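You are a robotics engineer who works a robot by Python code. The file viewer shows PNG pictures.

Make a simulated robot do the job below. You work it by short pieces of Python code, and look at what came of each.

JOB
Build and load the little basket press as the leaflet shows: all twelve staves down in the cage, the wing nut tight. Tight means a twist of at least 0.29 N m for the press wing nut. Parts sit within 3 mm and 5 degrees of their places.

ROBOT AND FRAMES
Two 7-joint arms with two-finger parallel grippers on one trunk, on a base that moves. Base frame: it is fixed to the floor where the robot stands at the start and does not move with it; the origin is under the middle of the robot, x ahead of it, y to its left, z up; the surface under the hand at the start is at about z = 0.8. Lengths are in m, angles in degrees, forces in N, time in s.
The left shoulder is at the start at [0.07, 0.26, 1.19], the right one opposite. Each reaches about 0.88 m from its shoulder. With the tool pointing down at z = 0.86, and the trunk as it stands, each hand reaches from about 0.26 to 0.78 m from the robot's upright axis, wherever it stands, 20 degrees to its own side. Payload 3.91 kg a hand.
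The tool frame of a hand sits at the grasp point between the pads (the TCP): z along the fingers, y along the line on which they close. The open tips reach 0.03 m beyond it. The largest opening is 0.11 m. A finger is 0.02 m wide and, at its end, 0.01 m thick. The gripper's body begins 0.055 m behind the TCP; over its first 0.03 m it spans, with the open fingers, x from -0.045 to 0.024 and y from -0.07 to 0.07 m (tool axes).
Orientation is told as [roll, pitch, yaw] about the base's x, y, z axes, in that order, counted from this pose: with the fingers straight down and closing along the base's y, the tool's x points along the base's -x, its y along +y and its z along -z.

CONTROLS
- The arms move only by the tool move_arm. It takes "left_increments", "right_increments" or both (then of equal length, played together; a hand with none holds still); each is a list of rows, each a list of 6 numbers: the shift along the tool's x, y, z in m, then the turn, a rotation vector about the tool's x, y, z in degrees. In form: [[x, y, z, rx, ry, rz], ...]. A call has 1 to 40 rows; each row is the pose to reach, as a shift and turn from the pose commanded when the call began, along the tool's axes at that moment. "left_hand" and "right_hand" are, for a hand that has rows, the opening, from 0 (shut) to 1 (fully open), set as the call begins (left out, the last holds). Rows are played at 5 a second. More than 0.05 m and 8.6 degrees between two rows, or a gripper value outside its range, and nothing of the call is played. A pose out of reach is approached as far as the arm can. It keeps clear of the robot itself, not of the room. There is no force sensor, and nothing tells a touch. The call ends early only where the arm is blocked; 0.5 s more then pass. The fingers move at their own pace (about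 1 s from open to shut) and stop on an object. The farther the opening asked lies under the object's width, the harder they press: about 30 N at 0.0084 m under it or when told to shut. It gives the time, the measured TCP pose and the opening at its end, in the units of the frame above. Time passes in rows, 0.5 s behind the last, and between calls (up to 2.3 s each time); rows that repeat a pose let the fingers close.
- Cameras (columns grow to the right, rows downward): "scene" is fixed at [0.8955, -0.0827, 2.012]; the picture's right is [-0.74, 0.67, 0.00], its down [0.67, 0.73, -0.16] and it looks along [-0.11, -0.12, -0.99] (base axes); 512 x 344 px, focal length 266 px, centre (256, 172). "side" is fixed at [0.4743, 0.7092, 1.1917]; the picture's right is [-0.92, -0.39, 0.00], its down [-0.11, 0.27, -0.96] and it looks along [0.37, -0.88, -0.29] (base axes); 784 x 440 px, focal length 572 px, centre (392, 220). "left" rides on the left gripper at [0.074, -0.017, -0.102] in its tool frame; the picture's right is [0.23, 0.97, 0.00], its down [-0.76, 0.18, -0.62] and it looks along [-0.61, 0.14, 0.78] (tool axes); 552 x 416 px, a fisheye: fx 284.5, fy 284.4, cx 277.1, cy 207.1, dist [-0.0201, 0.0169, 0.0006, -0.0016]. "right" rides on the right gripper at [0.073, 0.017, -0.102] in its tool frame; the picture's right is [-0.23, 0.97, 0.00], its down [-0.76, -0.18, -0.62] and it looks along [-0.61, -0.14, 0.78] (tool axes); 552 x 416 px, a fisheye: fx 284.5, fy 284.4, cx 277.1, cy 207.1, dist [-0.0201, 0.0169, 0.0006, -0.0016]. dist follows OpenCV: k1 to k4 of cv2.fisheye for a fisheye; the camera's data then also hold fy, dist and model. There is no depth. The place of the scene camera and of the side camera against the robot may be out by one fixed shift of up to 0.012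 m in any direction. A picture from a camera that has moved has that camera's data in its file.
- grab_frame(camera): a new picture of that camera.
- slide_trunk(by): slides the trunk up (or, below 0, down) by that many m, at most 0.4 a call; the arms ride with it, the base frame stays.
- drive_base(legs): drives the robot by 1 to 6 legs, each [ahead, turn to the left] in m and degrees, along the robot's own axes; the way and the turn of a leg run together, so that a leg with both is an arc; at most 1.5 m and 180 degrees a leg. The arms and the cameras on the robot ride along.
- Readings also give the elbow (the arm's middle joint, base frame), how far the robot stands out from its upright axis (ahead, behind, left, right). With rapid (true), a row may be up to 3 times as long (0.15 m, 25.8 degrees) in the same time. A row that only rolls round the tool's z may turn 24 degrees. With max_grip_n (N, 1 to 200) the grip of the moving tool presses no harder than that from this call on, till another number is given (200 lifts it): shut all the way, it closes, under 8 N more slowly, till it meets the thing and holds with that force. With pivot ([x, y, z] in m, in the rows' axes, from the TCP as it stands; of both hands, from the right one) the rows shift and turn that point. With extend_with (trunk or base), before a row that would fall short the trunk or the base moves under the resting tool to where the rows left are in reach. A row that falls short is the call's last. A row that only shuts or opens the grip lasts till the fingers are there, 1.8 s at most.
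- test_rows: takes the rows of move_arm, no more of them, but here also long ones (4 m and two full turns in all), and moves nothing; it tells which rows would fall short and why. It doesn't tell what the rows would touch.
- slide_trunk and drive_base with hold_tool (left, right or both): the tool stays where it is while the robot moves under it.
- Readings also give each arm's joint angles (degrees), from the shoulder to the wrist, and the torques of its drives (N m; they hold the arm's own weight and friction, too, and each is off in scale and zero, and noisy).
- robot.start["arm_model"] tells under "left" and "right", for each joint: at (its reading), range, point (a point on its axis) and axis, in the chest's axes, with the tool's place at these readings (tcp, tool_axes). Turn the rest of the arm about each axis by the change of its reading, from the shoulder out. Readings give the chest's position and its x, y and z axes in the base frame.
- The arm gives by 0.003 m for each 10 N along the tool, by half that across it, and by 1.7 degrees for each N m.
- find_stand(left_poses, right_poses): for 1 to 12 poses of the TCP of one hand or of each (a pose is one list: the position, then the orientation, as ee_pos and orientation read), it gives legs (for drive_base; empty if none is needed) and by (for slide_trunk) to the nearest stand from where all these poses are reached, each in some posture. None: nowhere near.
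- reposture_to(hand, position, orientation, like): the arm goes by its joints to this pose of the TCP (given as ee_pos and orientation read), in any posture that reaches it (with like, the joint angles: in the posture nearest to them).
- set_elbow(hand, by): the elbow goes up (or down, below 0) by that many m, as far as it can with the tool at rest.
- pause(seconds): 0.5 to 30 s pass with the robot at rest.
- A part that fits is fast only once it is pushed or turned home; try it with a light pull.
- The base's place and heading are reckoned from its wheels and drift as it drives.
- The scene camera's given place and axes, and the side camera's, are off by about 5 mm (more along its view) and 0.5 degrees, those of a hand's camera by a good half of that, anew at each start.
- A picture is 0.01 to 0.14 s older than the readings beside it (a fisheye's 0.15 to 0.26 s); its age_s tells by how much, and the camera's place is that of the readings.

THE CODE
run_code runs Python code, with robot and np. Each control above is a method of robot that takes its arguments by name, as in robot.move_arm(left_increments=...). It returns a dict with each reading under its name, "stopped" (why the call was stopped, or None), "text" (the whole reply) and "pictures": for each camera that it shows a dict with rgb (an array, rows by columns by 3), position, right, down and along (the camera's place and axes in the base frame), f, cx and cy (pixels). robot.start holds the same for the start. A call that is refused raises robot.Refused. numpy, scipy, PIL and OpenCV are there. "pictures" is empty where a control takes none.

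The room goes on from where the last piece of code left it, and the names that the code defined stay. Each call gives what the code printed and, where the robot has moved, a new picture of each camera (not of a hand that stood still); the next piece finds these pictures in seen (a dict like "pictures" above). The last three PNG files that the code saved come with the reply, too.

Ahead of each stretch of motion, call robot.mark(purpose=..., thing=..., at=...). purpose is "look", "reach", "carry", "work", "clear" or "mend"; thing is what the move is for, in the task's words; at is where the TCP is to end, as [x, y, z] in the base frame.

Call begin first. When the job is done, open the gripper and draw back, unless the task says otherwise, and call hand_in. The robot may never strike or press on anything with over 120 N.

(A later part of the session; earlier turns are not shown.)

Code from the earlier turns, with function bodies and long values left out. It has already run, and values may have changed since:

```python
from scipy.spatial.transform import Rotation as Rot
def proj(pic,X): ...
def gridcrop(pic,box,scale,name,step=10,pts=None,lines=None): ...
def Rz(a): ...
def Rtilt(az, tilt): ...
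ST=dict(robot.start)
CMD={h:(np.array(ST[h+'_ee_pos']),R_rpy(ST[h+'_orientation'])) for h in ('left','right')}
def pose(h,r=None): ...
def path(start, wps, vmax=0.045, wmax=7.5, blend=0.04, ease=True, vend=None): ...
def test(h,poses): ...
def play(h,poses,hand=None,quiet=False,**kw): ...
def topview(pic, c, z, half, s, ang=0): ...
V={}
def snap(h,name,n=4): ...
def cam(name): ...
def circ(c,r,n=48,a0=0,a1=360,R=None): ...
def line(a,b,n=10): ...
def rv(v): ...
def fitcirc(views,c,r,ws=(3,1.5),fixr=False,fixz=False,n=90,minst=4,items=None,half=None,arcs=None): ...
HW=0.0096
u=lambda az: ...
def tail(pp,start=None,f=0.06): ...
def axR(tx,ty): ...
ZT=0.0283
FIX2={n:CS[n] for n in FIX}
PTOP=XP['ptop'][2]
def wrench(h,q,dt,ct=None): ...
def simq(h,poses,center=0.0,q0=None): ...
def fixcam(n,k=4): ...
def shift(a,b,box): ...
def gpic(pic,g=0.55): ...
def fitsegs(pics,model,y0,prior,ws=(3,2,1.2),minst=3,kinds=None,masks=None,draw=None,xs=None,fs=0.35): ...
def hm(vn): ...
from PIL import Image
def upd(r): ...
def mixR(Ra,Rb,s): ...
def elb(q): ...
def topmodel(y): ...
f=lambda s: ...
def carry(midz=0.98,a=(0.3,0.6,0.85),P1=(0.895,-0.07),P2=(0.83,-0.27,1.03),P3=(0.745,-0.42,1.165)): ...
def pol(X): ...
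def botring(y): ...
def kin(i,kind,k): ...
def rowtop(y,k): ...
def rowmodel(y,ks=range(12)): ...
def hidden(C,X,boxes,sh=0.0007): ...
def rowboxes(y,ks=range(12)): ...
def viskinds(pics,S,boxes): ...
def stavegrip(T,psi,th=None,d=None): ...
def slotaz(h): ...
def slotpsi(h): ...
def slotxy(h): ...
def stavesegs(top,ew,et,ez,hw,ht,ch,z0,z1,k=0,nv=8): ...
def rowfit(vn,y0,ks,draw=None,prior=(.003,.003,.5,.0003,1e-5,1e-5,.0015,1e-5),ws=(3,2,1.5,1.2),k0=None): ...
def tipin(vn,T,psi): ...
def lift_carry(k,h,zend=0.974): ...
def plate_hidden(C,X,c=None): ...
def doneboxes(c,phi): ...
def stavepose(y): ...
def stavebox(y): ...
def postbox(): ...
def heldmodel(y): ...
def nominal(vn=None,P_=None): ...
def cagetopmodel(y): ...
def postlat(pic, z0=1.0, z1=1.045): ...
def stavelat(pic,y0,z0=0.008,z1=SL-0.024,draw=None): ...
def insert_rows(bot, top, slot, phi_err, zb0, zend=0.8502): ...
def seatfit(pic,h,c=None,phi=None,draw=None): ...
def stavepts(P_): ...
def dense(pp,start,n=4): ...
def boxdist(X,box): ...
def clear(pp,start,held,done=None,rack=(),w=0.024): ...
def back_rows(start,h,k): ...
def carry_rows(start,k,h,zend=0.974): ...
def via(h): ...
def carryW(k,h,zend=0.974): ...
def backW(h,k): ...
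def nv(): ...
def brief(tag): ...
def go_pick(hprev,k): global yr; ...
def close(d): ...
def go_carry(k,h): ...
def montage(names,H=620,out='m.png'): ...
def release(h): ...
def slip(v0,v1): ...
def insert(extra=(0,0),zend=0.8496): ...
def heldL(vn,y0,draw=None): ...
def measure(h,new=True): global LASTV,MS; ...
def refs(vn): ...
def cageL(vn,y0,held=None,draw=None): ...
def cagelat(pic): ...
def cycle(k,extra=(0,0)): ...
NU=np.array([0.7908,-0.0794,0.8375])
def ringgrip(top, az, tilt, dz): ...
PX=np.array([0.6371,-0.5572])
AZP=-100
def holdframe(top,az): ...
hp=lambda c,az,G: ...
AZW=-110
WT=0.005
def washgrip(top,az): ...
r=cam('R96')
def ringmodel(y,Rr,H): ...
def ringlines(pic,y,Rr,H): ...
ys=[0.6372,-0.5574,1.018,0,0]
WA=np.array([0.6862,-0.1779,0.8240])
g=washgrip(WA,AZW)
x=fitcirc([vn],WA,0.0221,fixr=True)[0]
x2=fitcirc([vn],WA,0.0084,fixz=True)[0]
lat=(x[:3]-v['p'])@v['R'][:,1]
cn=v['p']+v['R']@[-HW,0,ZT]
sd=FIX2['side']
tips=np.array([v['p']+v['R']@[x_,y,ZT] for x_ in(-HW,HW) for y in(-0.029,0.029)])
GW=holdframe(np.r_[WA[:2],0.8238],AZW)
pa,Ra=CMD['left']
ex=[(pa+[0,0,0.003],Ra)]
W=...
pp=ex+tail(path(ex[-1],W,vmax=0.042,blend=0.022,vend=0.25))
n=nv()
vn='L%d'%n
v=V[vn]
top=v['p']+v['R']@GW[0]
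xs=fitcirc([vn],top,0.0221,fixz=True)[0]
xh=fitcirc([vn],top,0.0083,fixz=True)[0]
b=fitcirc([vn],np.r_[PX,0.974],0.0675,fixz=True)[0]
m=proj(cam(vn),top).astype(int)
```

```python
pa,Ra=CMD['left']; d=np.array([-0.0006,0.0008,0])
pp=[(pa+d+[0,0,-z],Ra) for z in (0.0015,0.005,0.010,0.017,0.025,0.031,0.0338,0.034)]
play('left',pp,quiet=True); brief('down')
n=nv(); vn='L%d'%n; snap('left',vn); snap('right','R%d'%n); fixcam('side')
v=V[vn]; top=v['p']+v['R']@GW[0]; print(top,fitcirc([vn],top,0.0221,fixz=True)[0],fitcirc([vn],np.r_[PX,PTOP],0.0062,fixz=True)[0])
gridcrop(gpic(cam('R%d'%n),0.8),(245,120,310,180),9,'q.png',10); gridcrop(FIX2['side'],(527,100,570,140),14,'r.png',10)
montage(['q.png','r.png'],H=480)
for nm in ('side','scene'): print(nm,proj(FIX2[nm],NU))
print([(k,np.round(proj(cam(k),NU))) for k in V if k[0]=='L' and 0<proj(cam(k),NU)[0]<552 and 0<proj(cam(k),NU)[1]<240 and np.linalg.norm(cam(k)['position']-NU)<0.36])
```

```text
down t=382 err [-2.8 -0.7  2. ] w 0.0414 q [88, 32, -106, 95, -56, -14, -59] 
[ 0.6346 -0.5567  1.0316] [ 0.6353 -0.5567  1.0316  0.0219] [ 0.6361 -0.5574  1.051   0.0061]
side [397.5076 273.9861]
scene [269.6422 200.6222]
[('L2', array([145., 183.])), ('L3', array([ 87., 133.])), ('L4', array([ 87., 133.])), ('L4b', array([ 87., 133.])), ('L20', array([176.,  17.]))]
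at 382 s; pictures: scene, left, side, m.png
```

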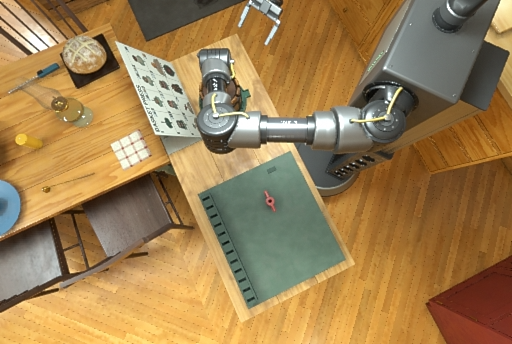

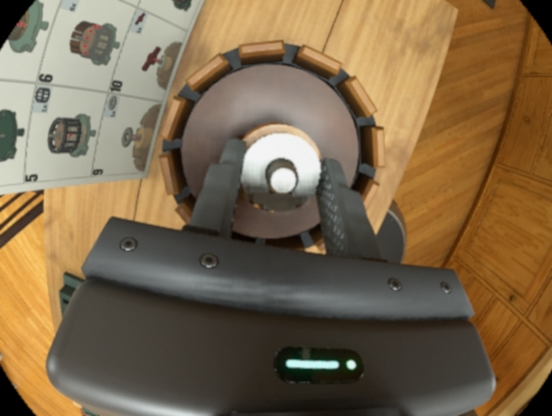

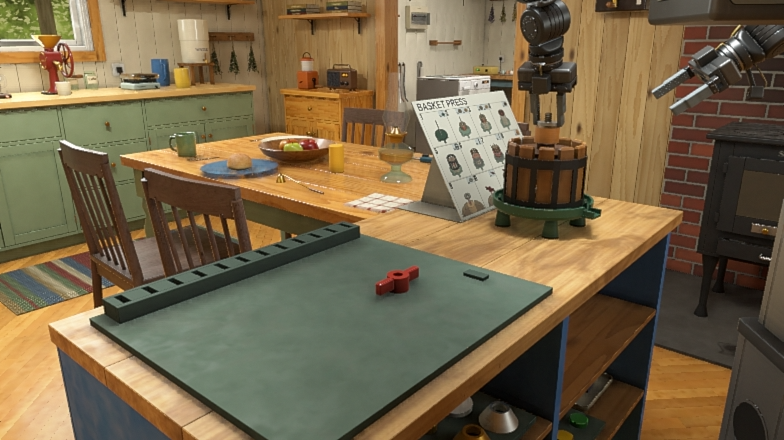

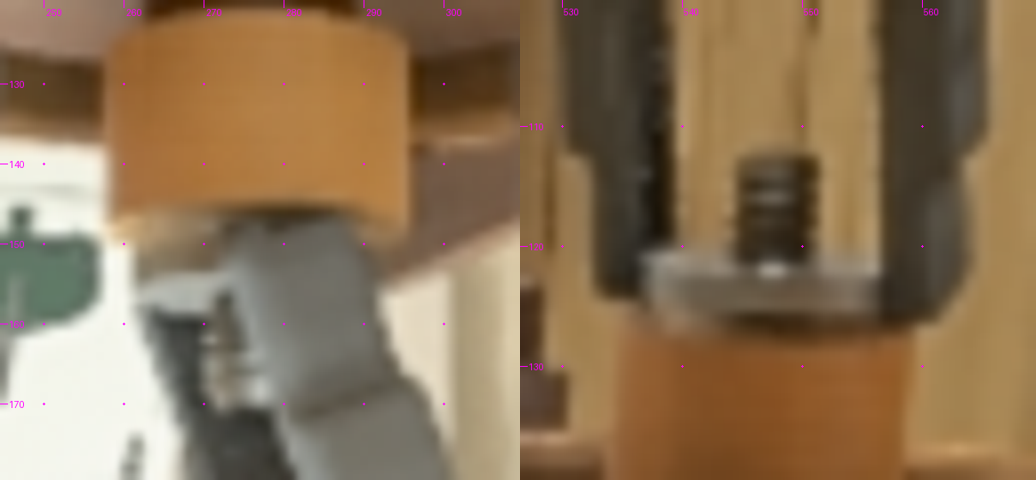

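```python
pa,Ra=CMD['left']; robot.mark(purpose='clear',thing='washer',at=[float(x) for x in pa+[0,0,0.05]])
play('left',[(pa+[0.0005,-0.0002,-0.0003],Ra)],hand=0.058/0.11,quiet=True); brief('open'); print({k:v for k,v in ST.items() if 'allow' in k})
fixcam('side'); fixcam('scene')
gridcrop(gpic(FIX2['side'],0.7),(368,255,428,302),12,'p.png',10)
m=proj(cam('L2'),NU).astype(int); gridcrop(gpic(cam('L2'),0.7),(m[0]-50,m[1]-50,m[0]+50,m[1]+50),6,'q.png',0)
a=topview(cam('L2'),NU,NU[2],0.065,4.5); Image.fromarray(a).save('r.png')
montage(['p.png','q.png','r.png'],H=520)
```

```text
open t=383 err [-1.2  0.3  2.4] w 0.0572 q [88, 32, -106, 95, -56, -14, -59] 
{"right joints allow a turn about the tool's z of": [90.0, -250.0], "left joints allow a turn about the tool's z of": [130.0, -240.0]}
at 383 s; pictures: scene, left, side, m.png
```

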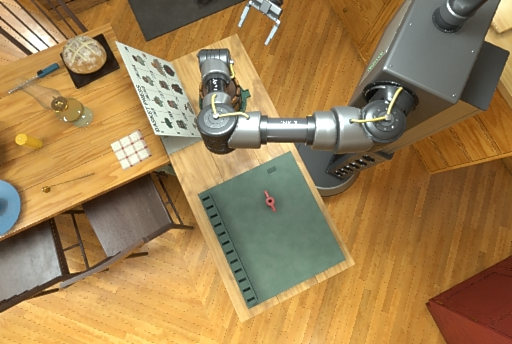

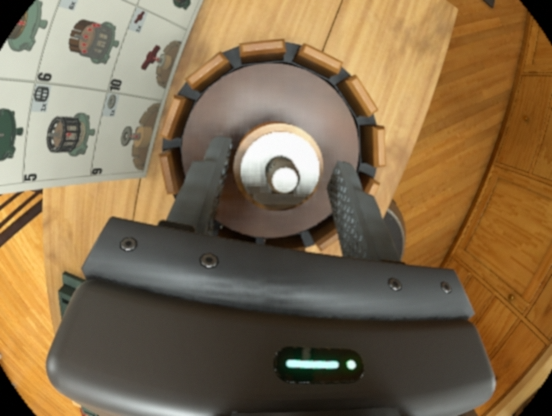

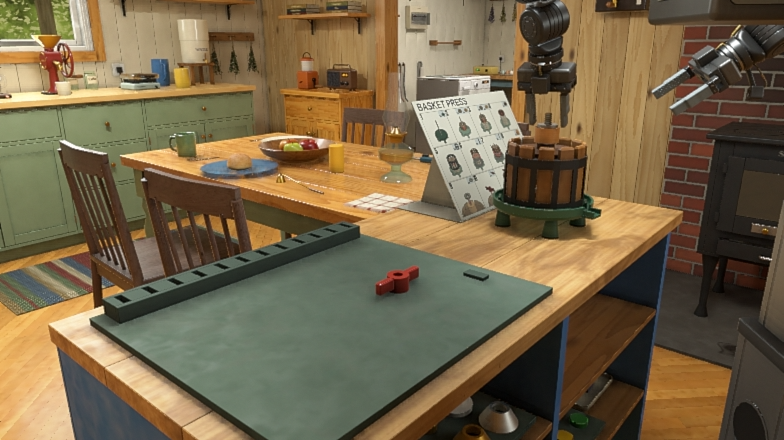

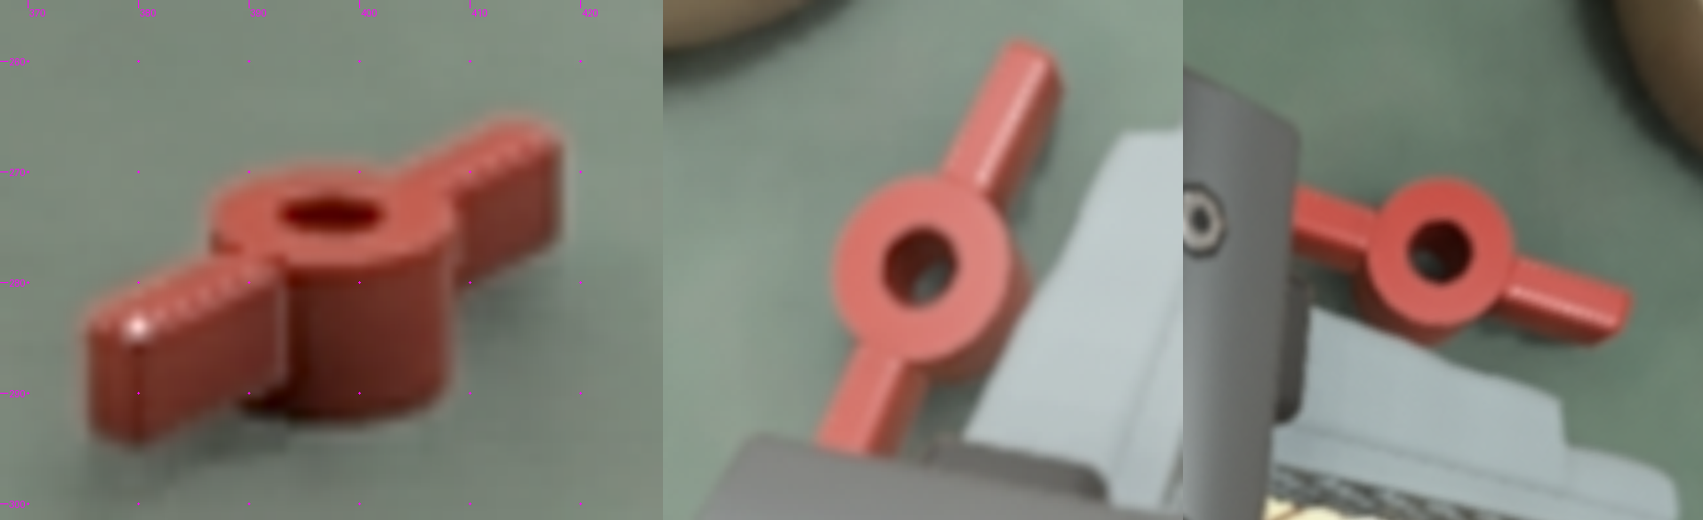

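```python
ND=0.018; AZN=74
def nutgrip(top,psi): R=Rtilt(psi,0); return (np.array(top)+[0,0,-ND+ZT],R)
pa,Ra=CMD['left']; ex=[(pa+[0,0,d],Ra) for d in (0.004,0.016)]
W=[(pa+[0,0,0.042],Ra),(np.array([0.68,-0.43,1.08]),Rtilt(-60,14)),(np.array([0.755,-0.25,0.98]),Rtilt(5,6)),nutgrip(NU+[0,-0.015,0.065],62),nutgrip(NU+[0,0,0.045],AZN)]
pp=ex+tail(path(ex[-1],W,vmax=0.045,wmax=8.3,blend=0.02)); print(len(pp),test('left',pp),clear(pp[2:],pp[1],False,w=0.058)); Q=simq('left',pp,center=0.02); print(Q[::5,:7].round(),Q[-1].round())
W2=[nutgrip(NU,AZN),nutgrip(NU+[0,0,0.05],AZN),nutgrip([0.74,-0.3,1.03],90),nutgrip(np.r_[PX,1.10],105),nutgrip(np.r_[PX,1.077],105)]+[nutgrip(np.r_[PX,1.075],a) for a in (0,-120,-255)]
pc=path(CMD['left'],W+W2,vmax=0.11,wmax=25,ease=False); print(len(pc),test('left',pc)); print(simq('left',path(CMD['left'],W+W2,vmax=0.04,wmax=10,ease=False),center=0.02)[-42::6,:8].round())
```

```text
27 every row is in reach {'post': 21, 'plate': 68, 'staves': 60, 'leaf': 208}
[[  87.   32. -103.   95.  -58.  -15.  -60.]
 [  90.   38. -102.  110.  -71.  -19.  -26.]
 [  89.   46. -111.  123.  -74.  -23.   19.]
 [  76.   61. -109.  124.  -71.  -27.   45.]
 [  50.   78.  -96.  122.  -55.  -30.   60.]
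 [  24.   83.  -84.  117.  -35.  -29.   72.]] [ 22.  83. -81. 117. -36. -29.  72.   0.]
27 left hand would fall short: row 9, 10, 11, 12, 13, 14, 27 (row 9: joint 3, 7 at its end (1 is at the shoulder); short by 0.028 m and 96.0 degrees; another posture of the arm reaches the last pose; with extend_with the robot looks for a place from which the rows are in reach)
[[  85.   48.  -98.  114.  -80.   -8.  140.    0.]
 [  93.   19. -107.   75.  -75.    7.  130.    0.]
 [  96.   18. -113.   77.  -70.   10.   73.    0.]
 [  97.   18. -116.   77.  -68.   12.   15.    0.]
 [  97.   17. -117.   77.  -67.   12.  -45.    0.]
 [  98.   17. -119.   78.  -65.   13. -103.    0.]
 [ 102.   15. -127.   80.  -59.   17. -159.    0.]]
at 383 s; pictures: scene, side
```

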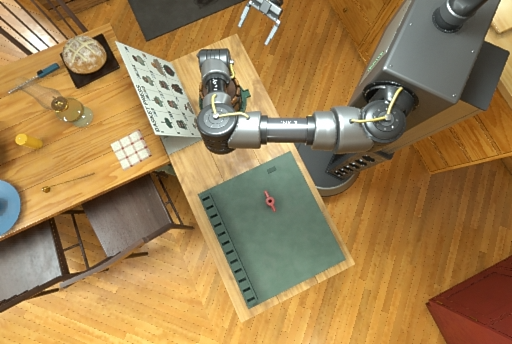

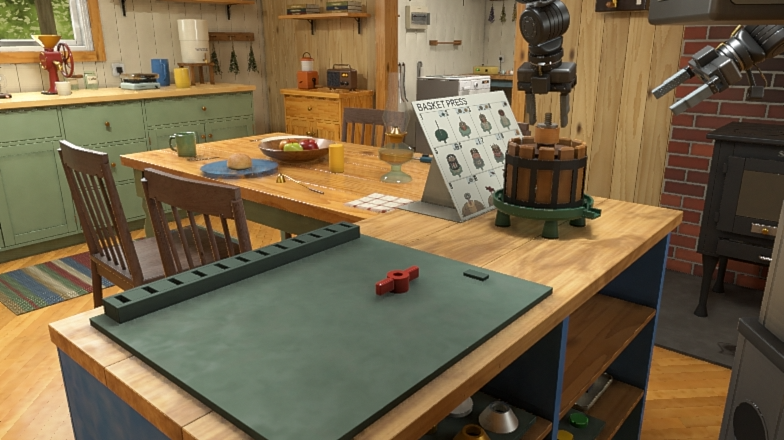

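```python
robot.mark(purpose='reach',thing='wing nut',at=[float(x) for x in nutgrip(NU,AZN)[0]])
play('left',pp,quiet=True); brief('hover')
n=nv(); vn='L%d'%n; snap('left',vn); snap('right','R%d'%n); fixcam('side')
def nutmodel(y): # x,y,ztop,az,tx,ty,Rh,rh
    R=axR(y[4],y[5])@Rz(y[3]); c=np.array(y[:3]); out=[]
    for k in range(24):
        a=np.radians(15*k+np.linspace(-5,5,3)); e=np.c_[np.cos(a),np.sin(a),0*a]@R.T
        if abs(np.sin(np.radians(15*k)))>0.45: out.append(('hub',k,c+y[6]*e))
        out.append(('hole',k,c+y[7]*e))
    for s in(-1,1):
        for t in(-1,1): out.append(('wing',(s,t),line(c+R@[s*0.022,t*0.005,-0.003],c+R@[s*0.044,t*0.005,-0.003],6)))
    return out
def nutfit(vn,y0,prior=(.003,.003,1e-7,3,1e-5,1e-5,.001,.001),draw=None):
    pic=cam(vn); y0=np.r_[y0[:6],0.018,0.008]; R=Rz(y0[3]); d=pic['position']-y0[:3]
    def kinds(i,kind,k):
        if kind=='hub': return (R@u(15*k))@d<0.25*np.linalg.norm(d[:2])
        if kind=='wing': return k[1]*(R[:,1]@d)<0.005
        return True
    y,e,n_=fitsegs([pic],nutmodel,y0,prior,ws=(4,3,2,1.2),minst=2,kinds=kinds,masks=[hm(vn)],draw=draw); print('nut',vn,y.round(4),round(e,2),n_); return y
yn=nutfit(vn,np.r_[NU,74,0,0],draw=['p.png'])
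gridcrop(gpic(cam('R%d'%n),0.8),(245,110,310,175),9,'q.png',10,lines=[proj(cam('R%d'%n),circ(np.r_[PX,z],0.0221)) for z in(1.0213,1.0275)])
montage(['p.png','q.png'],H=560)
```

```text
hover t=388 err [-1.5 -0.7  0.5] w 0.0572 q [58, 82, -122, 117, -30, -28, 74] 
nut L100 [ 0.791  -0.0796  0.8375 71.7285  0.      0.      0.0179  0.0075] 0.17 125
at 388 s; pictures: scene, left, side, m.png
```

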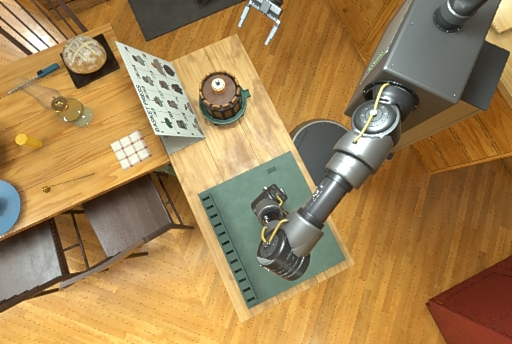

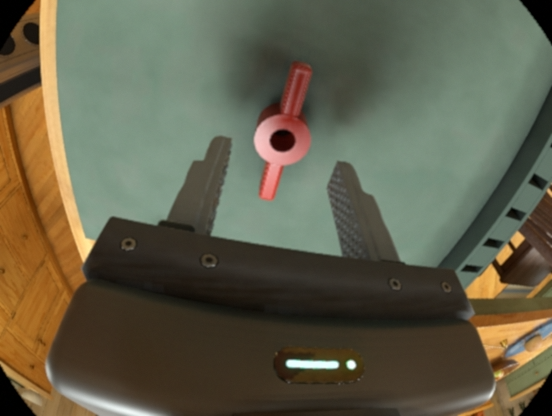

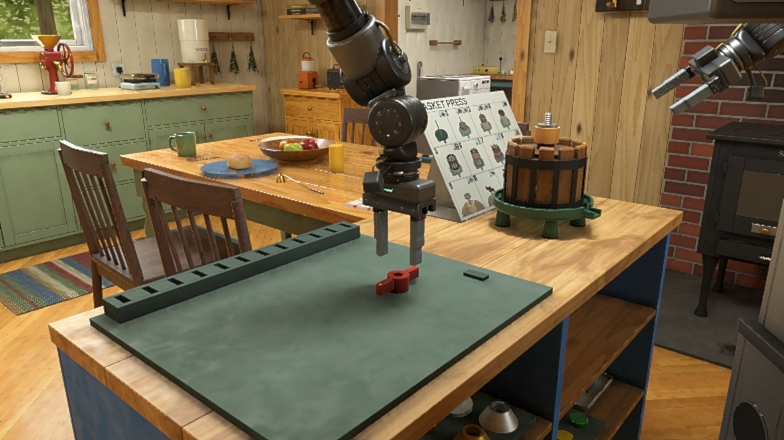

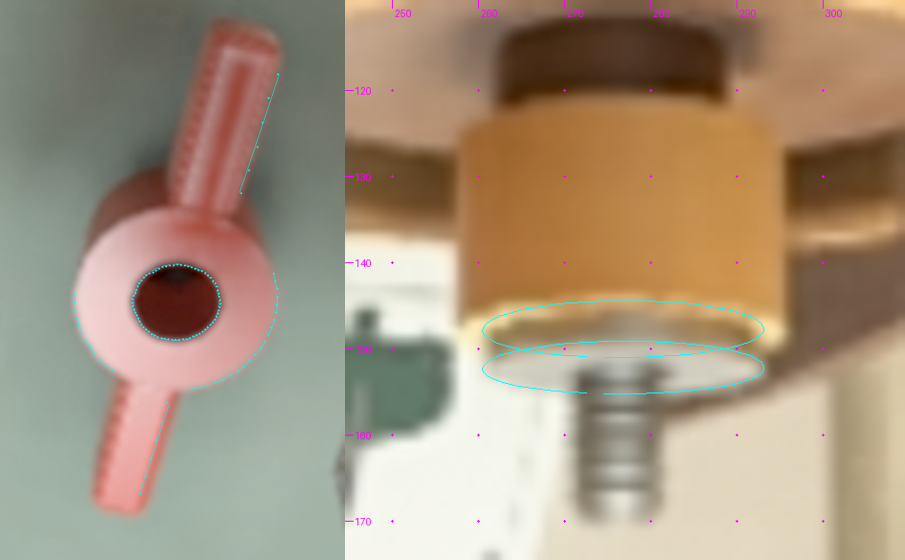

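```python
AZN=73; NU=np.array([0.7912,-0.0795,0.8375]); g=nutgrip(NU,AZN); pa,Ra=CMD['left']
pp=[(pa+(g[0]-pa)*f,mixR(Ra,g[1],min(1,2*f))) for f in (0.1,0.34,0.6,0.82,0.95,0.997,1)]
play('left',pp,hand=0.05/0.11,quiet=True); brief('at nut')
n=nv(); vn='L%d'%n; snap('left',vn); yn=nutfit(vn,np.r_[NU,AZN,0,0]); v=V[vn]; t=v['R'].T@(yn[:3]-v['p']); print('in tool',t*1e3)
yz=nutfit(vn,np.r_[NU,AZN,0,0],prior=(.003,.003,.003,3,1e-5,1e-5,1e-7,.001)); print('in tool (z free)',v['R'].T@(yz[:3]-v['p'])*1e3)
assert np.abs(t[:2]).max()<0.003
pa,Ra=CMD['left']; play('left',[(pa+Ra@[t[0],t[1],0],Ra)]*2,hand=0.0,max_grip_n=200,quiet=True); brief('closed')
```

```text
at nut t=390 err [-0.3  1.   1.6] w 0.0504 q [52, 76, -123, 109, -22, -27, 72] 
nut L101 [ 0.7908 -0.0793  0.8375 74.0865  0.      0.      0.0176  0.0079] 0.17 121
in tool [-0.0974  0.0112 11.5744]
nut L101 [ 0.7907 -0.0811  0.8346 74.0223  0.      0.      0.018   0.0081] 0.16 121
in tool (z free) [-1.9103  0.5257 14.4293]
closed t=391 err [0.1 1.  1.7] w 0.0355 q [52, 76, -123, 109, -22, -26, 72]
at 391 s; pictures: scene, left, side
```

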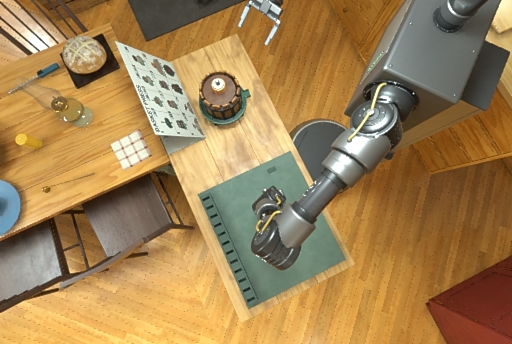

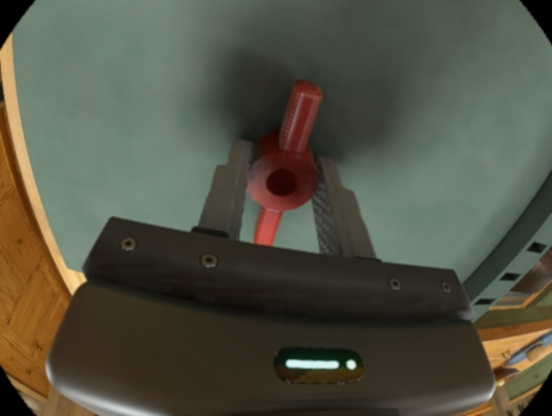

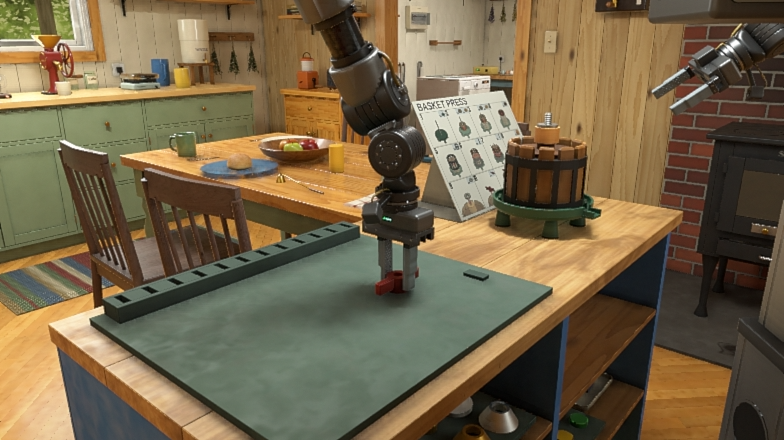

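```python
NH=0.0265; PS0=100
pa,Ra=CMD['left']; ex=[(pa+[0,0,0.004],Ra)]
W=[(pa+[0,0,0.045],Ra),nutgrip([0.755,-0.26,0.99],84),nutgrip([0.68,-0.45,1.098],95),nutgrip(np.r_[PX,1.102],PS0),nutgrip(np.r_[PX,1.084],PS0)]
pp=ex+tail(path(ex[-1],W,vmax=0.045,blend=0.022,vend=0.25)); t=test('left',pp); print(len(pp),t); assert t.startswith('every')
robot.mark(purpose='carry',thing='wing nut',at=[float(x) for x in nutgrip(np.r_[PX,1.0775],PS0)[0]])
play('left',pp,quiet=True); brief('over post'); print({k:v for k,v in ST.items() if 'left joints allow' in k},ST['left_joint torques'],ST['left_orientation'])
n=nv(); vn='L%d'%n; snap('left',vn); snap('right','R%d'%n); fixcam('side')
v=V[vn]; top=v['p']+v['R']@[0,0,0.0118]; yn=nutfit(vn,np.r_[top,PS0+1,0,0]); print('in tool',v['R'].T@(yn[:3]-v['p'])*1e3)
b=fitcirc([vn],np.r_[PX,0.974],0.0675,fixz=True)[0]; print('plate',b)
r=cam('R%d'%n); sd=FIX2['side']
L=lambda pic:[proj(pic,circ(top-[0,0,NH],0.018)),proj(pic,circ(top,0.018)),proj(pic,circ(np.r_[PX,PTOP],0.007))]
Image.fromarray(gpic(cam(vn),0.6)['rgb'][30:250,180:400]).save('p.png')
gridcrop(gpic(r,0.7),(232,145,322,205),9,'q.png',10,lines=L(r)); gridcrop(gpic(sd,0.8),(529,88,569,128),14,'r.png',10,lines=L(sd))
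montage(['p.png','q.png','r.png'],H=500)
```

```text
18 every row is in reach
over post t=395 err [ 0.4  0.5 -0.5] w 0.0355 q [96, 18, -113, 77, -70, 10, 140] 
{"left joints allow a turn about the tool's z of": [330.0, -30.0]} [25.23, -0.15, 6.51, -0.54, -0.03, -0.24, -0.17] [0.1, -0.3, -80.0]
nut L102 [ 0.6378 -0.558   1.0822 99.5857 -0.      0.      0.0175  0.008 ] 0.15 99
in tool [-1.2411  0.1644 11.8055]
plate [ 0.6383 -0.5587  0.974   0.0675]
at 395 s; pictures: scene, left, side, m.png
```

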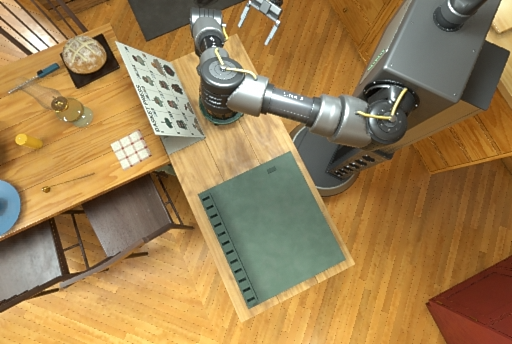

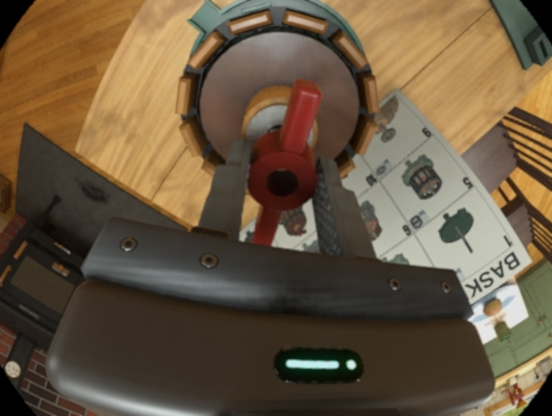

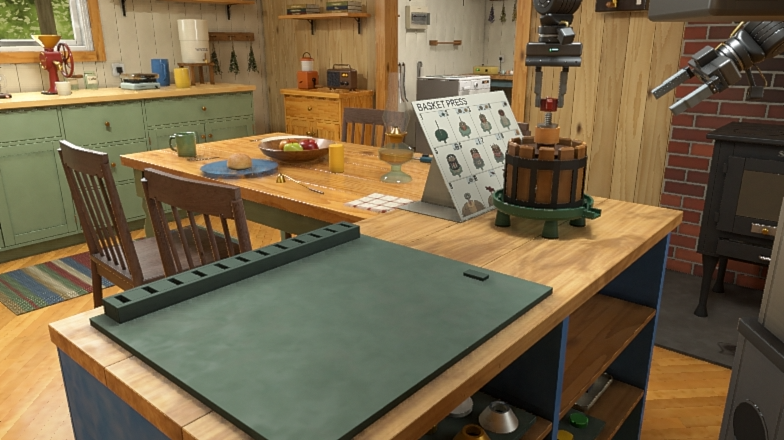

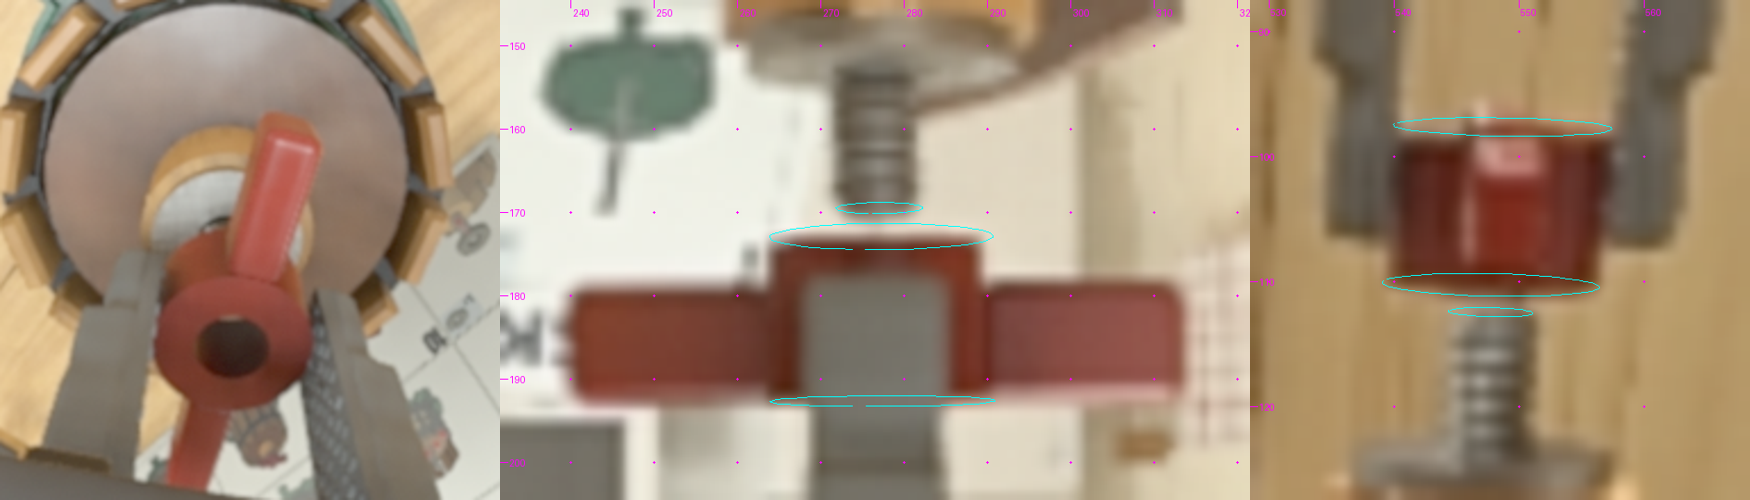

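```python
def nutz(pic):
    # height of the wings' edges in the right picture (wings must lie across the view) or of the hub
    return None
pa,Ra=CMD['left']; tq0=np.array(ST['left_joint torques']); Rn0='R%d'%n; p_free=pose('left')[0]
robot.mark(purpose='work',thing='wing nut',at=[float(x) for x in pa+[0,0,-0.009]])
play('left',[(pa+[0,0,-z],Ra) for z in (0.002,0.005,0.0075,0.0093,0.0095)],quiet=True); brief('on post')
print(wrench('left',ST['left_joint angles'],np.array(ST['left_joint torques'])-tq0,ct=(0,0,0.02))[0])
n=nv(); snap('left','L%d'%n); snap('right','R%d'%n); r=cam('R%d'%n)
gridcrop(gpic(r,0.7),(232,140,322,200),9,'q.png',10)
print(shift(cam(Rn0),r,(235,165,262,197)),shift(cam(Rn0),r,(255,110,300,150)))
```

```text
on post t=397 err [-0.1 -0.6  1.2] w 0.0355 q [95, 18, -113, 76, -70, 10, 140] 
[-0.5511  2.4971  0.8648]
(array([ 0.28, -6.07]), 0.889) (array([-0.29, -0.24]), 0.994)
at 397 s; pictures: scene, left, side, q.png
```

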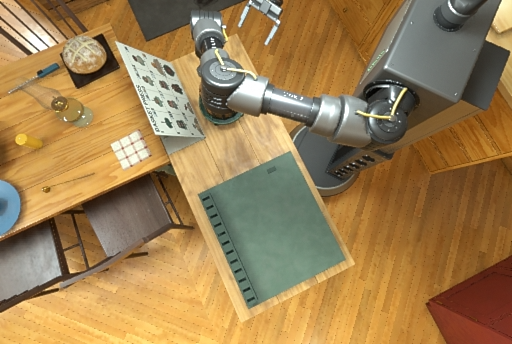

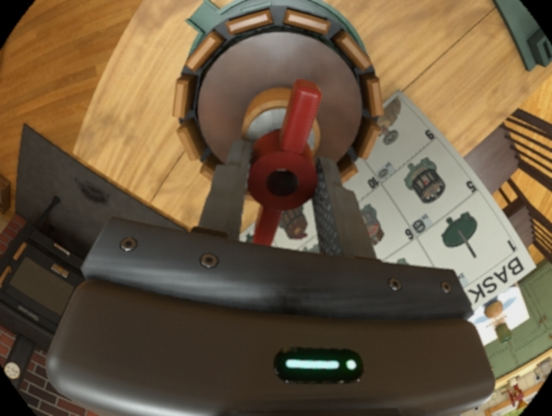

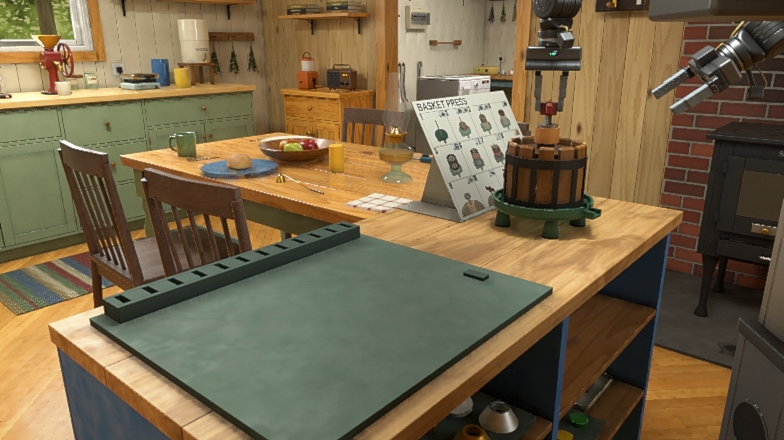

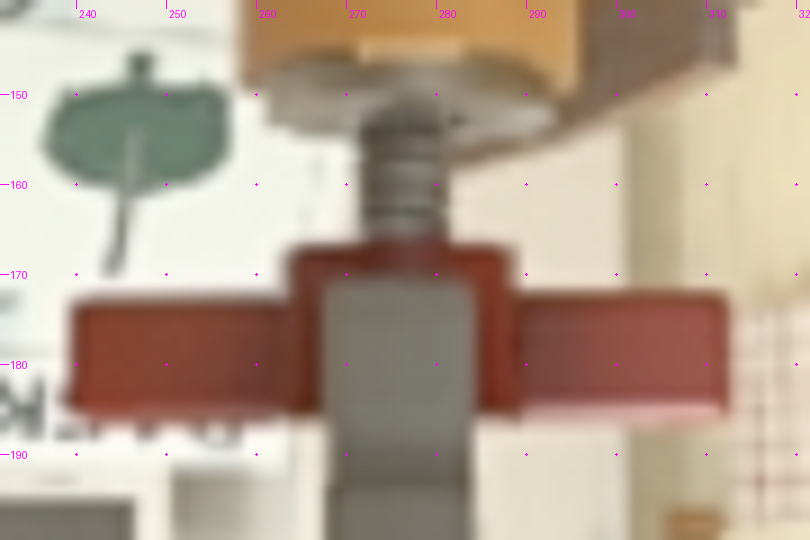

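```python
pa,Ra=CMD['left']; Rn1='R%d'%n
play('left',[(pa+[0,0.0003,-z],Ra) for z in (0.0017,0.003)],quiet=True); brief('on post')
print(wrench('left',ST['left_joint angles'],np.array(ST['left_joint torques'])-tq0,ct=(0,0,0.02))[0])
n=nv(); snap('left','L%d'%n); snap('right','R%d'%n); r=cam('R%d'%n)
print(shift(cam(Rn1),r,(240,166,262,190)),shift(cam(Rn1),r,(290,166,316,190)),shift(cam(Rn1),r,(255,110,300,150)))
```

```text
on post t=398 err [-0.8 -1.   0.2] w 0.0358 q [95, 18, -114, 76, -70, 10, 140] 
[-2.6192 -0.9594 -3.5618]
(array([ 0.44, -2.03]), 0.988) (array([ 0.01, -1.68]), 0.996) (array([ 0.01, -0.04]), 0.995)
at 397 s; pictures: scene, left, side
```

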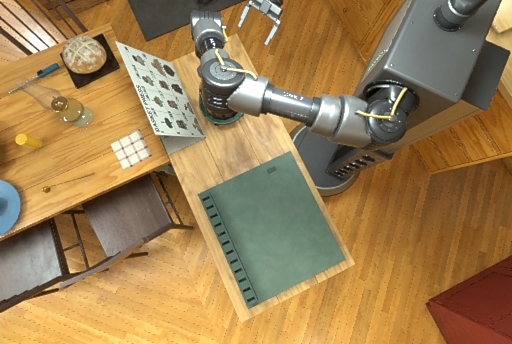

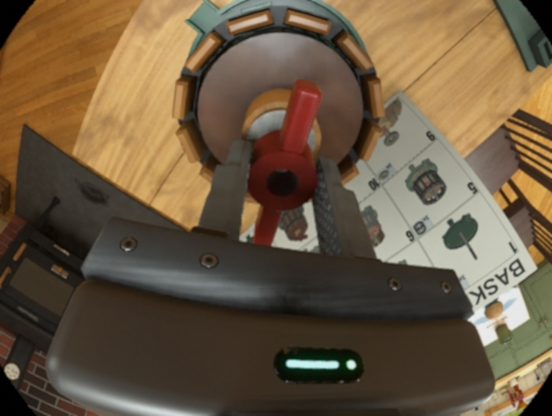

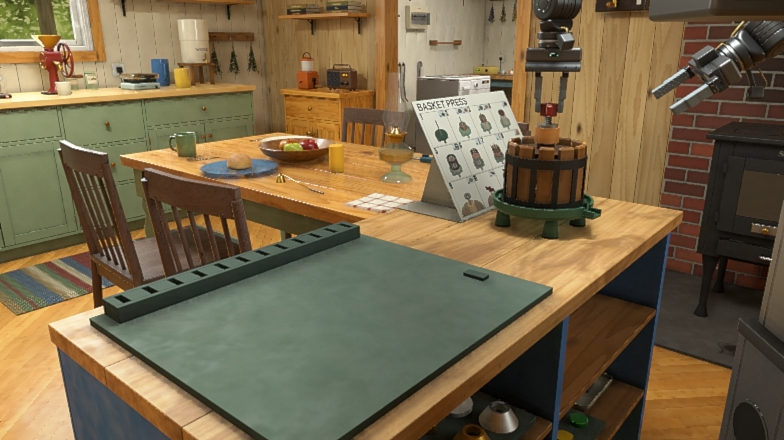

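```python
pa,Ra=CMD['left']; Rn2='R%d'%n
play('left',[(pa+[0,0,-z],Ra) for z in (0.0017,0.0035,0.0045)],quiet=True); brief('on post')
print(wrench('left',ST['left_joint angles'],np.array(ST['left_joint torques'])-tq0,ct=(0,0,0.02))[0])
n=nv(); snap('left','L%d'%n); snap('right','R%d'%n); r=cam('R%d'%n)
print(shift(cam(Rn2),r,(240,163,262,188)),shift(cam(Rn2),r,(290,163,316,188)),shift(cam(Rn2),r,(255,110,300,150)))
gridcrop(gpic(r,0.7),(232,140,322,200),9,'q.png',10)
```

```text
on post t=398 err [-1.1 -1.   4.3] w 0.0356 q [95, 18, -113, 76, -70, 10, 139] 
[ 0.6051 -0.1308  8.3425]
(array([ 0.16, -1.27]), 0.992) (array([ 0.06, -1.43]), 0.996) (array([-0.27, -0.15]), 0.994)
at 398 s; pictures: scene, side, q.png
```

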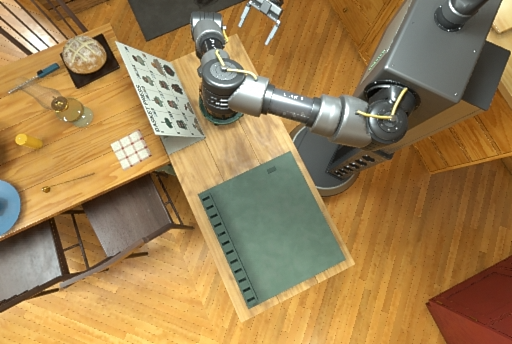

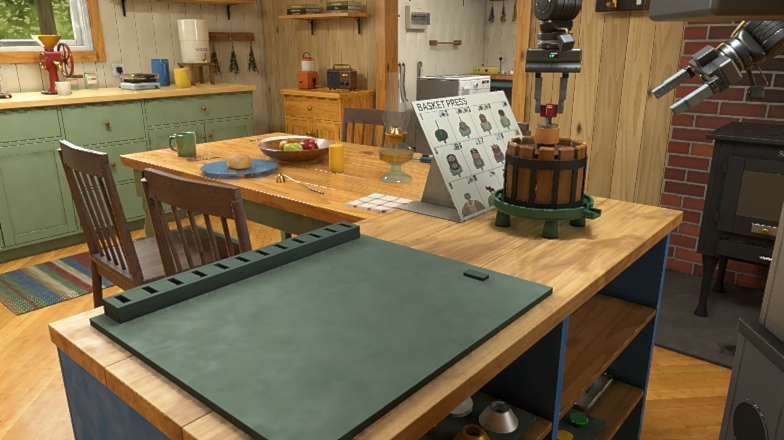

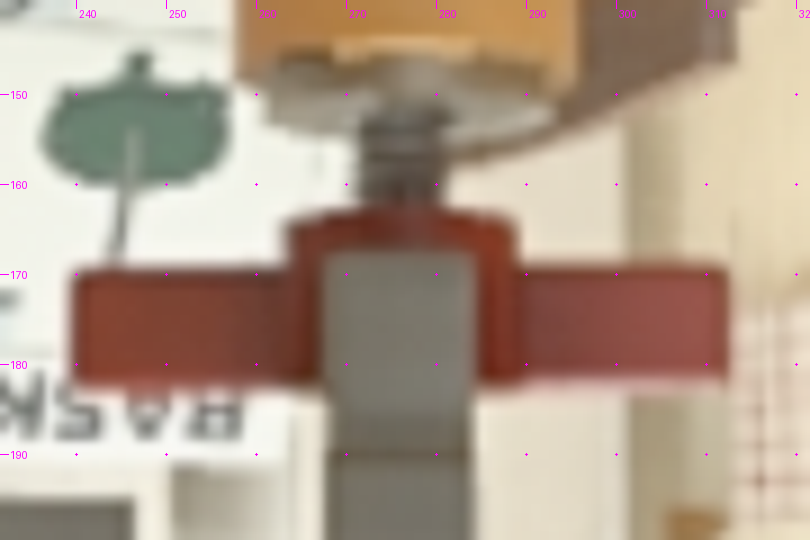

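```python
def turnrows(ang,dz,vmax=22,dzf=None,dxy=(0,0),endslow=True):
    A=abs(ang); s=[]; x=0; v=0
    ramp=[0.35*vmax,0.75*vmax]; n=max(0,int(np.ceil((A-2*sum(ramp))/vmax))); st=np.array(ramp+[vmax]*n+ramp[::-1]); st*=A/st.sum(); c=np.cumsum(st)
    c=np.r_[c[:-1],A-0.25,A] if endslow else c
    d=CMD['left'][1].T@np.r_[dxy,0]
    return [[float(d[0]*min(1,2*x/A)),float(d[1]*min(1,2*x/A)),float(dzf(x/A) if dzf else dz*x/A),0.,0.,float(np.sign(ang)*x)] for x in c]
def playrows(rows,**kw):
    t=robot.test_rows(left_increments=rows)['text']; assert t.startswith('every'),t
    r=upd(robot.move_arm(left_increments=rows,**kw)); p,R=CMD['left']; l=rows[-1]; CMD['left']=(p+R@l[:3],R@rv(np.radians(l[3:])))
    if r['stopped']: print(r['text'])
    p,R=pose('left'); er=Rot.from_matrix(CMD['left'][1].T@R).as_rotvec(degrees=True)
    print('t=%.0f'%ST['time_s'],'z %.4f'%p[2],'err',np.round((p-CMD['left'][0])*1e3,1),'rot err',er.round(2),'w',ST['left_width'],'q',np.round(ST['left_joint angles']).astype(int).tolist(),'tq7',ST['left_joint torques'][6],[v for k,v in ST.items() if 'left joints allow' in k]); return r
Rn3='R%d'%n; print('before: z',pose('left')[0][2],ST['left_joint torques'][6])
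playrows(turnrows(180,0.001,18))
n=nv(); snap('left','L%d'%n); snap('right','R%d'%n); r=cam('R%d'%n)
print(shift(cam(Rn3),r,(240,160,262,186)),shift(cam(Rn3),r,(290,160,316,186)),shift(cam(Rn3),r,(255,110,300,145)))
gridcrop(gpic(r,0.7),(232,140,322,200),9,'q.png',10)
```

```text
before: z 1.0816 -0.07
t=401 z 1.0792 err [-0.5 -2.6  2.9] rot err [ 0.  -0.1  0.1] w 0.0356 q [100, 15, -125, 78, -60, 16, -36] tq7 -0.19 [[140.0, -220.0]]
(array([ 0.81, -1.05]), 0.975) (array([ 0.45, -1.6 ]), 0.992) (array([ 0.28, -0.08]), 0.996)
at 401 s; pictures: scene, left, side, q.png
```

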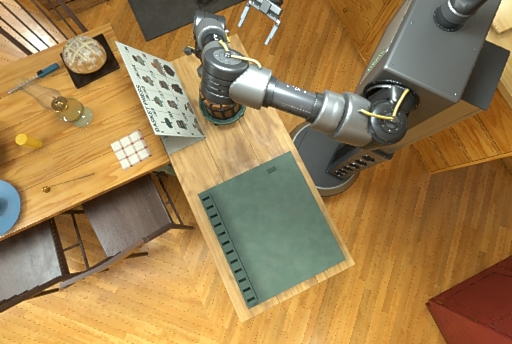

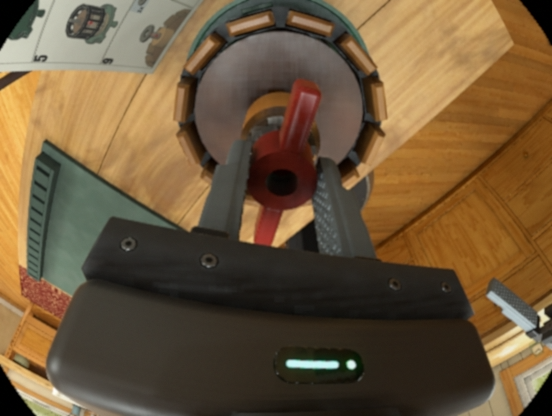

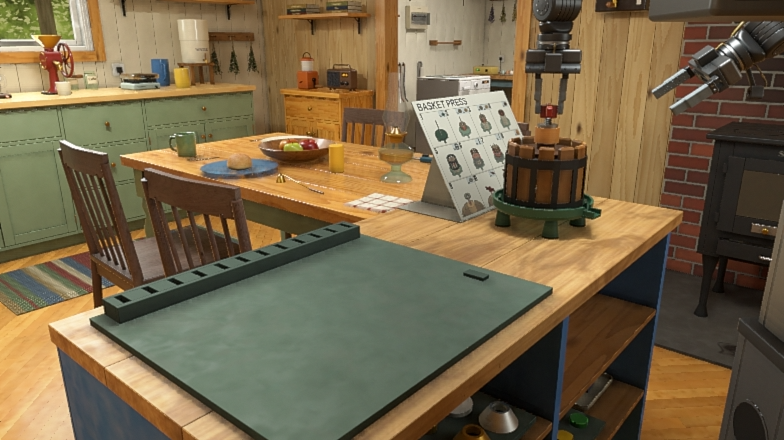

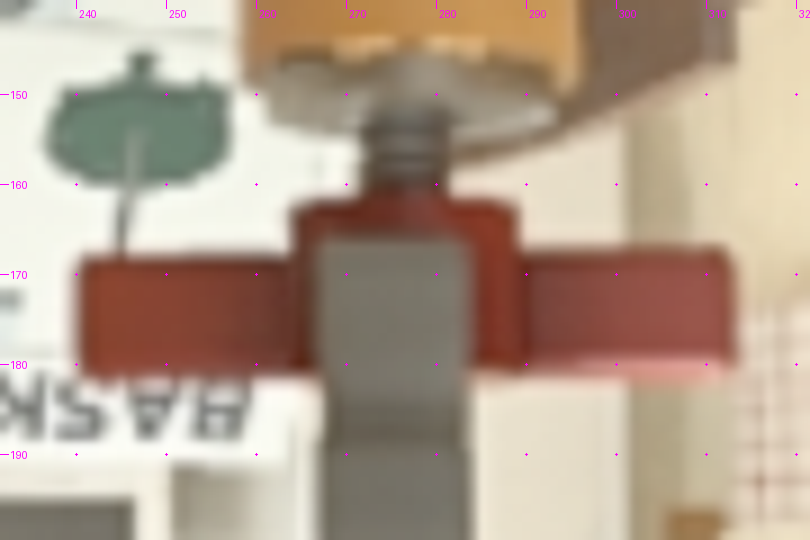

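```python
PITCH=0.004
def psi_now(): x=CMD['left'][1][:,0]; return np.degrees(np.arctan2(x[1],x[0]))
def backrows(ang,zend,dxy=(0,0),lift=0.024):
    # lift over the wings, roll back, come down; zend: change of height at the end (up positive)
    n=int(np.ceil((ang-30)/23.5)); c=np.r_[2,14,14+(ang-28)*np.arange(1,n+1)/n,ang-2,ang,ang,ang]
    h=np.r_[0.012,lift,np.full(n,lift),lift*0.85,0.45*lift+0.55*zend,zend+0.0005,zend]; d=CMD['left'][1].T@np.r_[dxy,0]
    return [[float(d[0]*x/ang),float(d[1]*x/ang),float(-z),0.,0.,float(-x)] for x,z in zip(c,h)]
def letgo(dz=0.0): pa,Ra=CMD['left']; play('left',[(pa+[0,0,dz],Ra)],hand=0.052/0.11,quiet=True)
def regrip():
    n=nv(); vn='L%d'%n; snap('left',vn); snap('right','R%d'%n); v=V[vn]; e=(pose('left')[0]-CMD['left'][0])*1e3
    assert np.abs(e).max()<3.5,e
    return n
def bite(d=(0,0,0)):
    pa,Ra=CMD['left']; play('left',[(pa+np.array(d),Ra)],hand=0.0,max_grip_n=200,quiet=True); brief('bite'); assert 0.033<ST['left_width']<0.038
playrows(turnrows(130,-0.0003,22,endslow=False))
letgo(0.001)
playrows(backrows(340,-0.0005))
n=regrip(); r=cam('R%d'%n); print(psi_now())
gridcrop(gpic(r,0.7),(232,135,322,195),9,'q.png',10); Image.fromarray(gpic(cam('L%d'%n),0.6)['rgb'][60:260,190:390]).save('p.png'); montage(['p.png','q.png'],H=420)
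```

```text
t=403 z 1.0776 err [-0.5 -0.1  1. ] rot err [0.  0.  0.1] w 0.0356 q [102, 14, -132, 80, -53, 19, -162] tq7 -0.23 [[10.0, -350.0]]
Traceback (most recent call last):
  File "code167", line 17, in <module>
    playrows(backrows(340,-0.0005))
    ~~~~~~~~^^^^^^^^^^^^^^^^^^^^^^^
  File "code166", line 9, in playrows
    r=upd(robot.move_arm(left_increments=rows,**kw)); p,R=CMD['left']; l=rows[-1]; CMD['left']=(p+R@l[:3],R@rv(np.radians(l[3:])))
          ~~~~~~~~~~~~~~^^^^^^^^^^^^^^^^^^^^^^^^^^^
Refused: row 2 steps farther than a row can; nothing moved
at 404 s; pictures: scene, left, side
```

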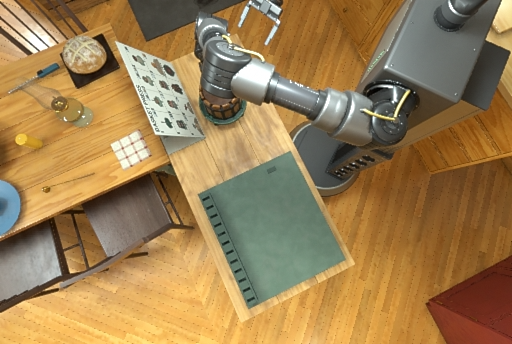

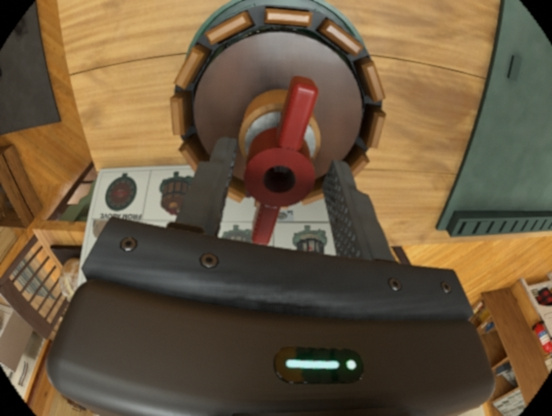

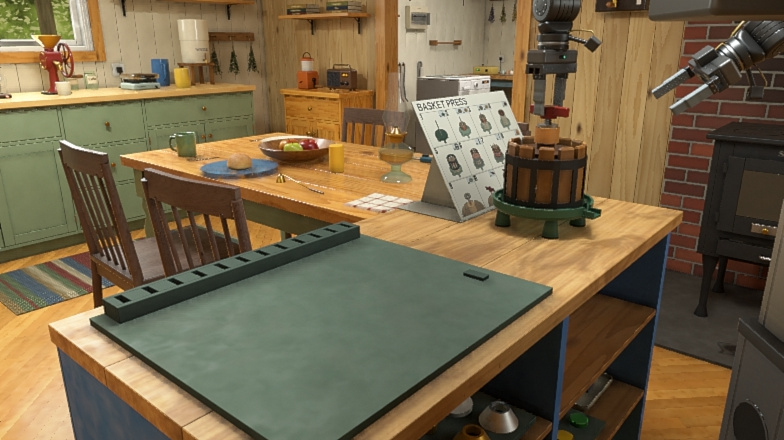

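```python
def backrows(ang,zend,dxy=(0,0),lift=0.024):
    n=int(np.ceil((ang-21)/23.8)); c=np.r_[2.5,10.5,10.5+(ang-21)*np.arange(1,n+1)/n,ang-2.5,ang,ang,ang]
    h=np.r_[0.011,lift,np.full(n,lift),lift*0.75,0.3*lift+0.7*zend,zend+0.0004,zend]; d=CMD['left'][1].T@np.r_[dxy,0]
    return [[float(d[0]),float(d[1]),float(-z),0.,0.,float(-x)] for x,z in zip(c,h)]
playrows(backrows(340,-0.0005))
n=regrip(); r=cam('R%d'%n); print(psi_now())
def nutcheck(n,ztop,phi):
    vn='L%d'%n; v=V[vn]; y=nutfit(vn,np.r_[PX,ztop,psi_now()+phi,0,0],prior=(.003,.003,1e-7,8,1e-5,1e-5,.001,.001)); t=v['R'].T@(y[:3]-v['p']); print(' in tool',(t*1e3).round(1),'wing offset %.0f'%((y[3]-psi_now()+90)%180-90))
    r=cam('R%d'%n); gridcrop(gpic(r,0.7),(232,135,322,195),9,'q.png',10,lines=[proj(r,circ(np.r_[PX,z],0.018)) for z in (ztop,ztop-0.0245)]); Image.fromarray(gpic(cam(vn),0.6)['rgb'][60:260,190:390]).save('p.png'); montage(['p.png','q.png'],H=420); return t
t=nutcheck(n,1.0658,20)
```

```text
t=408 z 1.0786 err [ 0.2 -1.6  1.5] rot err [-0.1 -0.1  0.2] w 0.0516 q [93, 18, -109, 75, -73, 7, 167] tq7 -0.16 [[350.0, -10.0]]
130.0
nut L107 [  0.6388  -0.5591   1.0658 147.8994   0.      -0.       0.0179   0.0081] 0.17 122
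 in tool [-1.2  0.3 12.7] wing offset 18
at 408 s; pictures: scene, left, side, m.png
```

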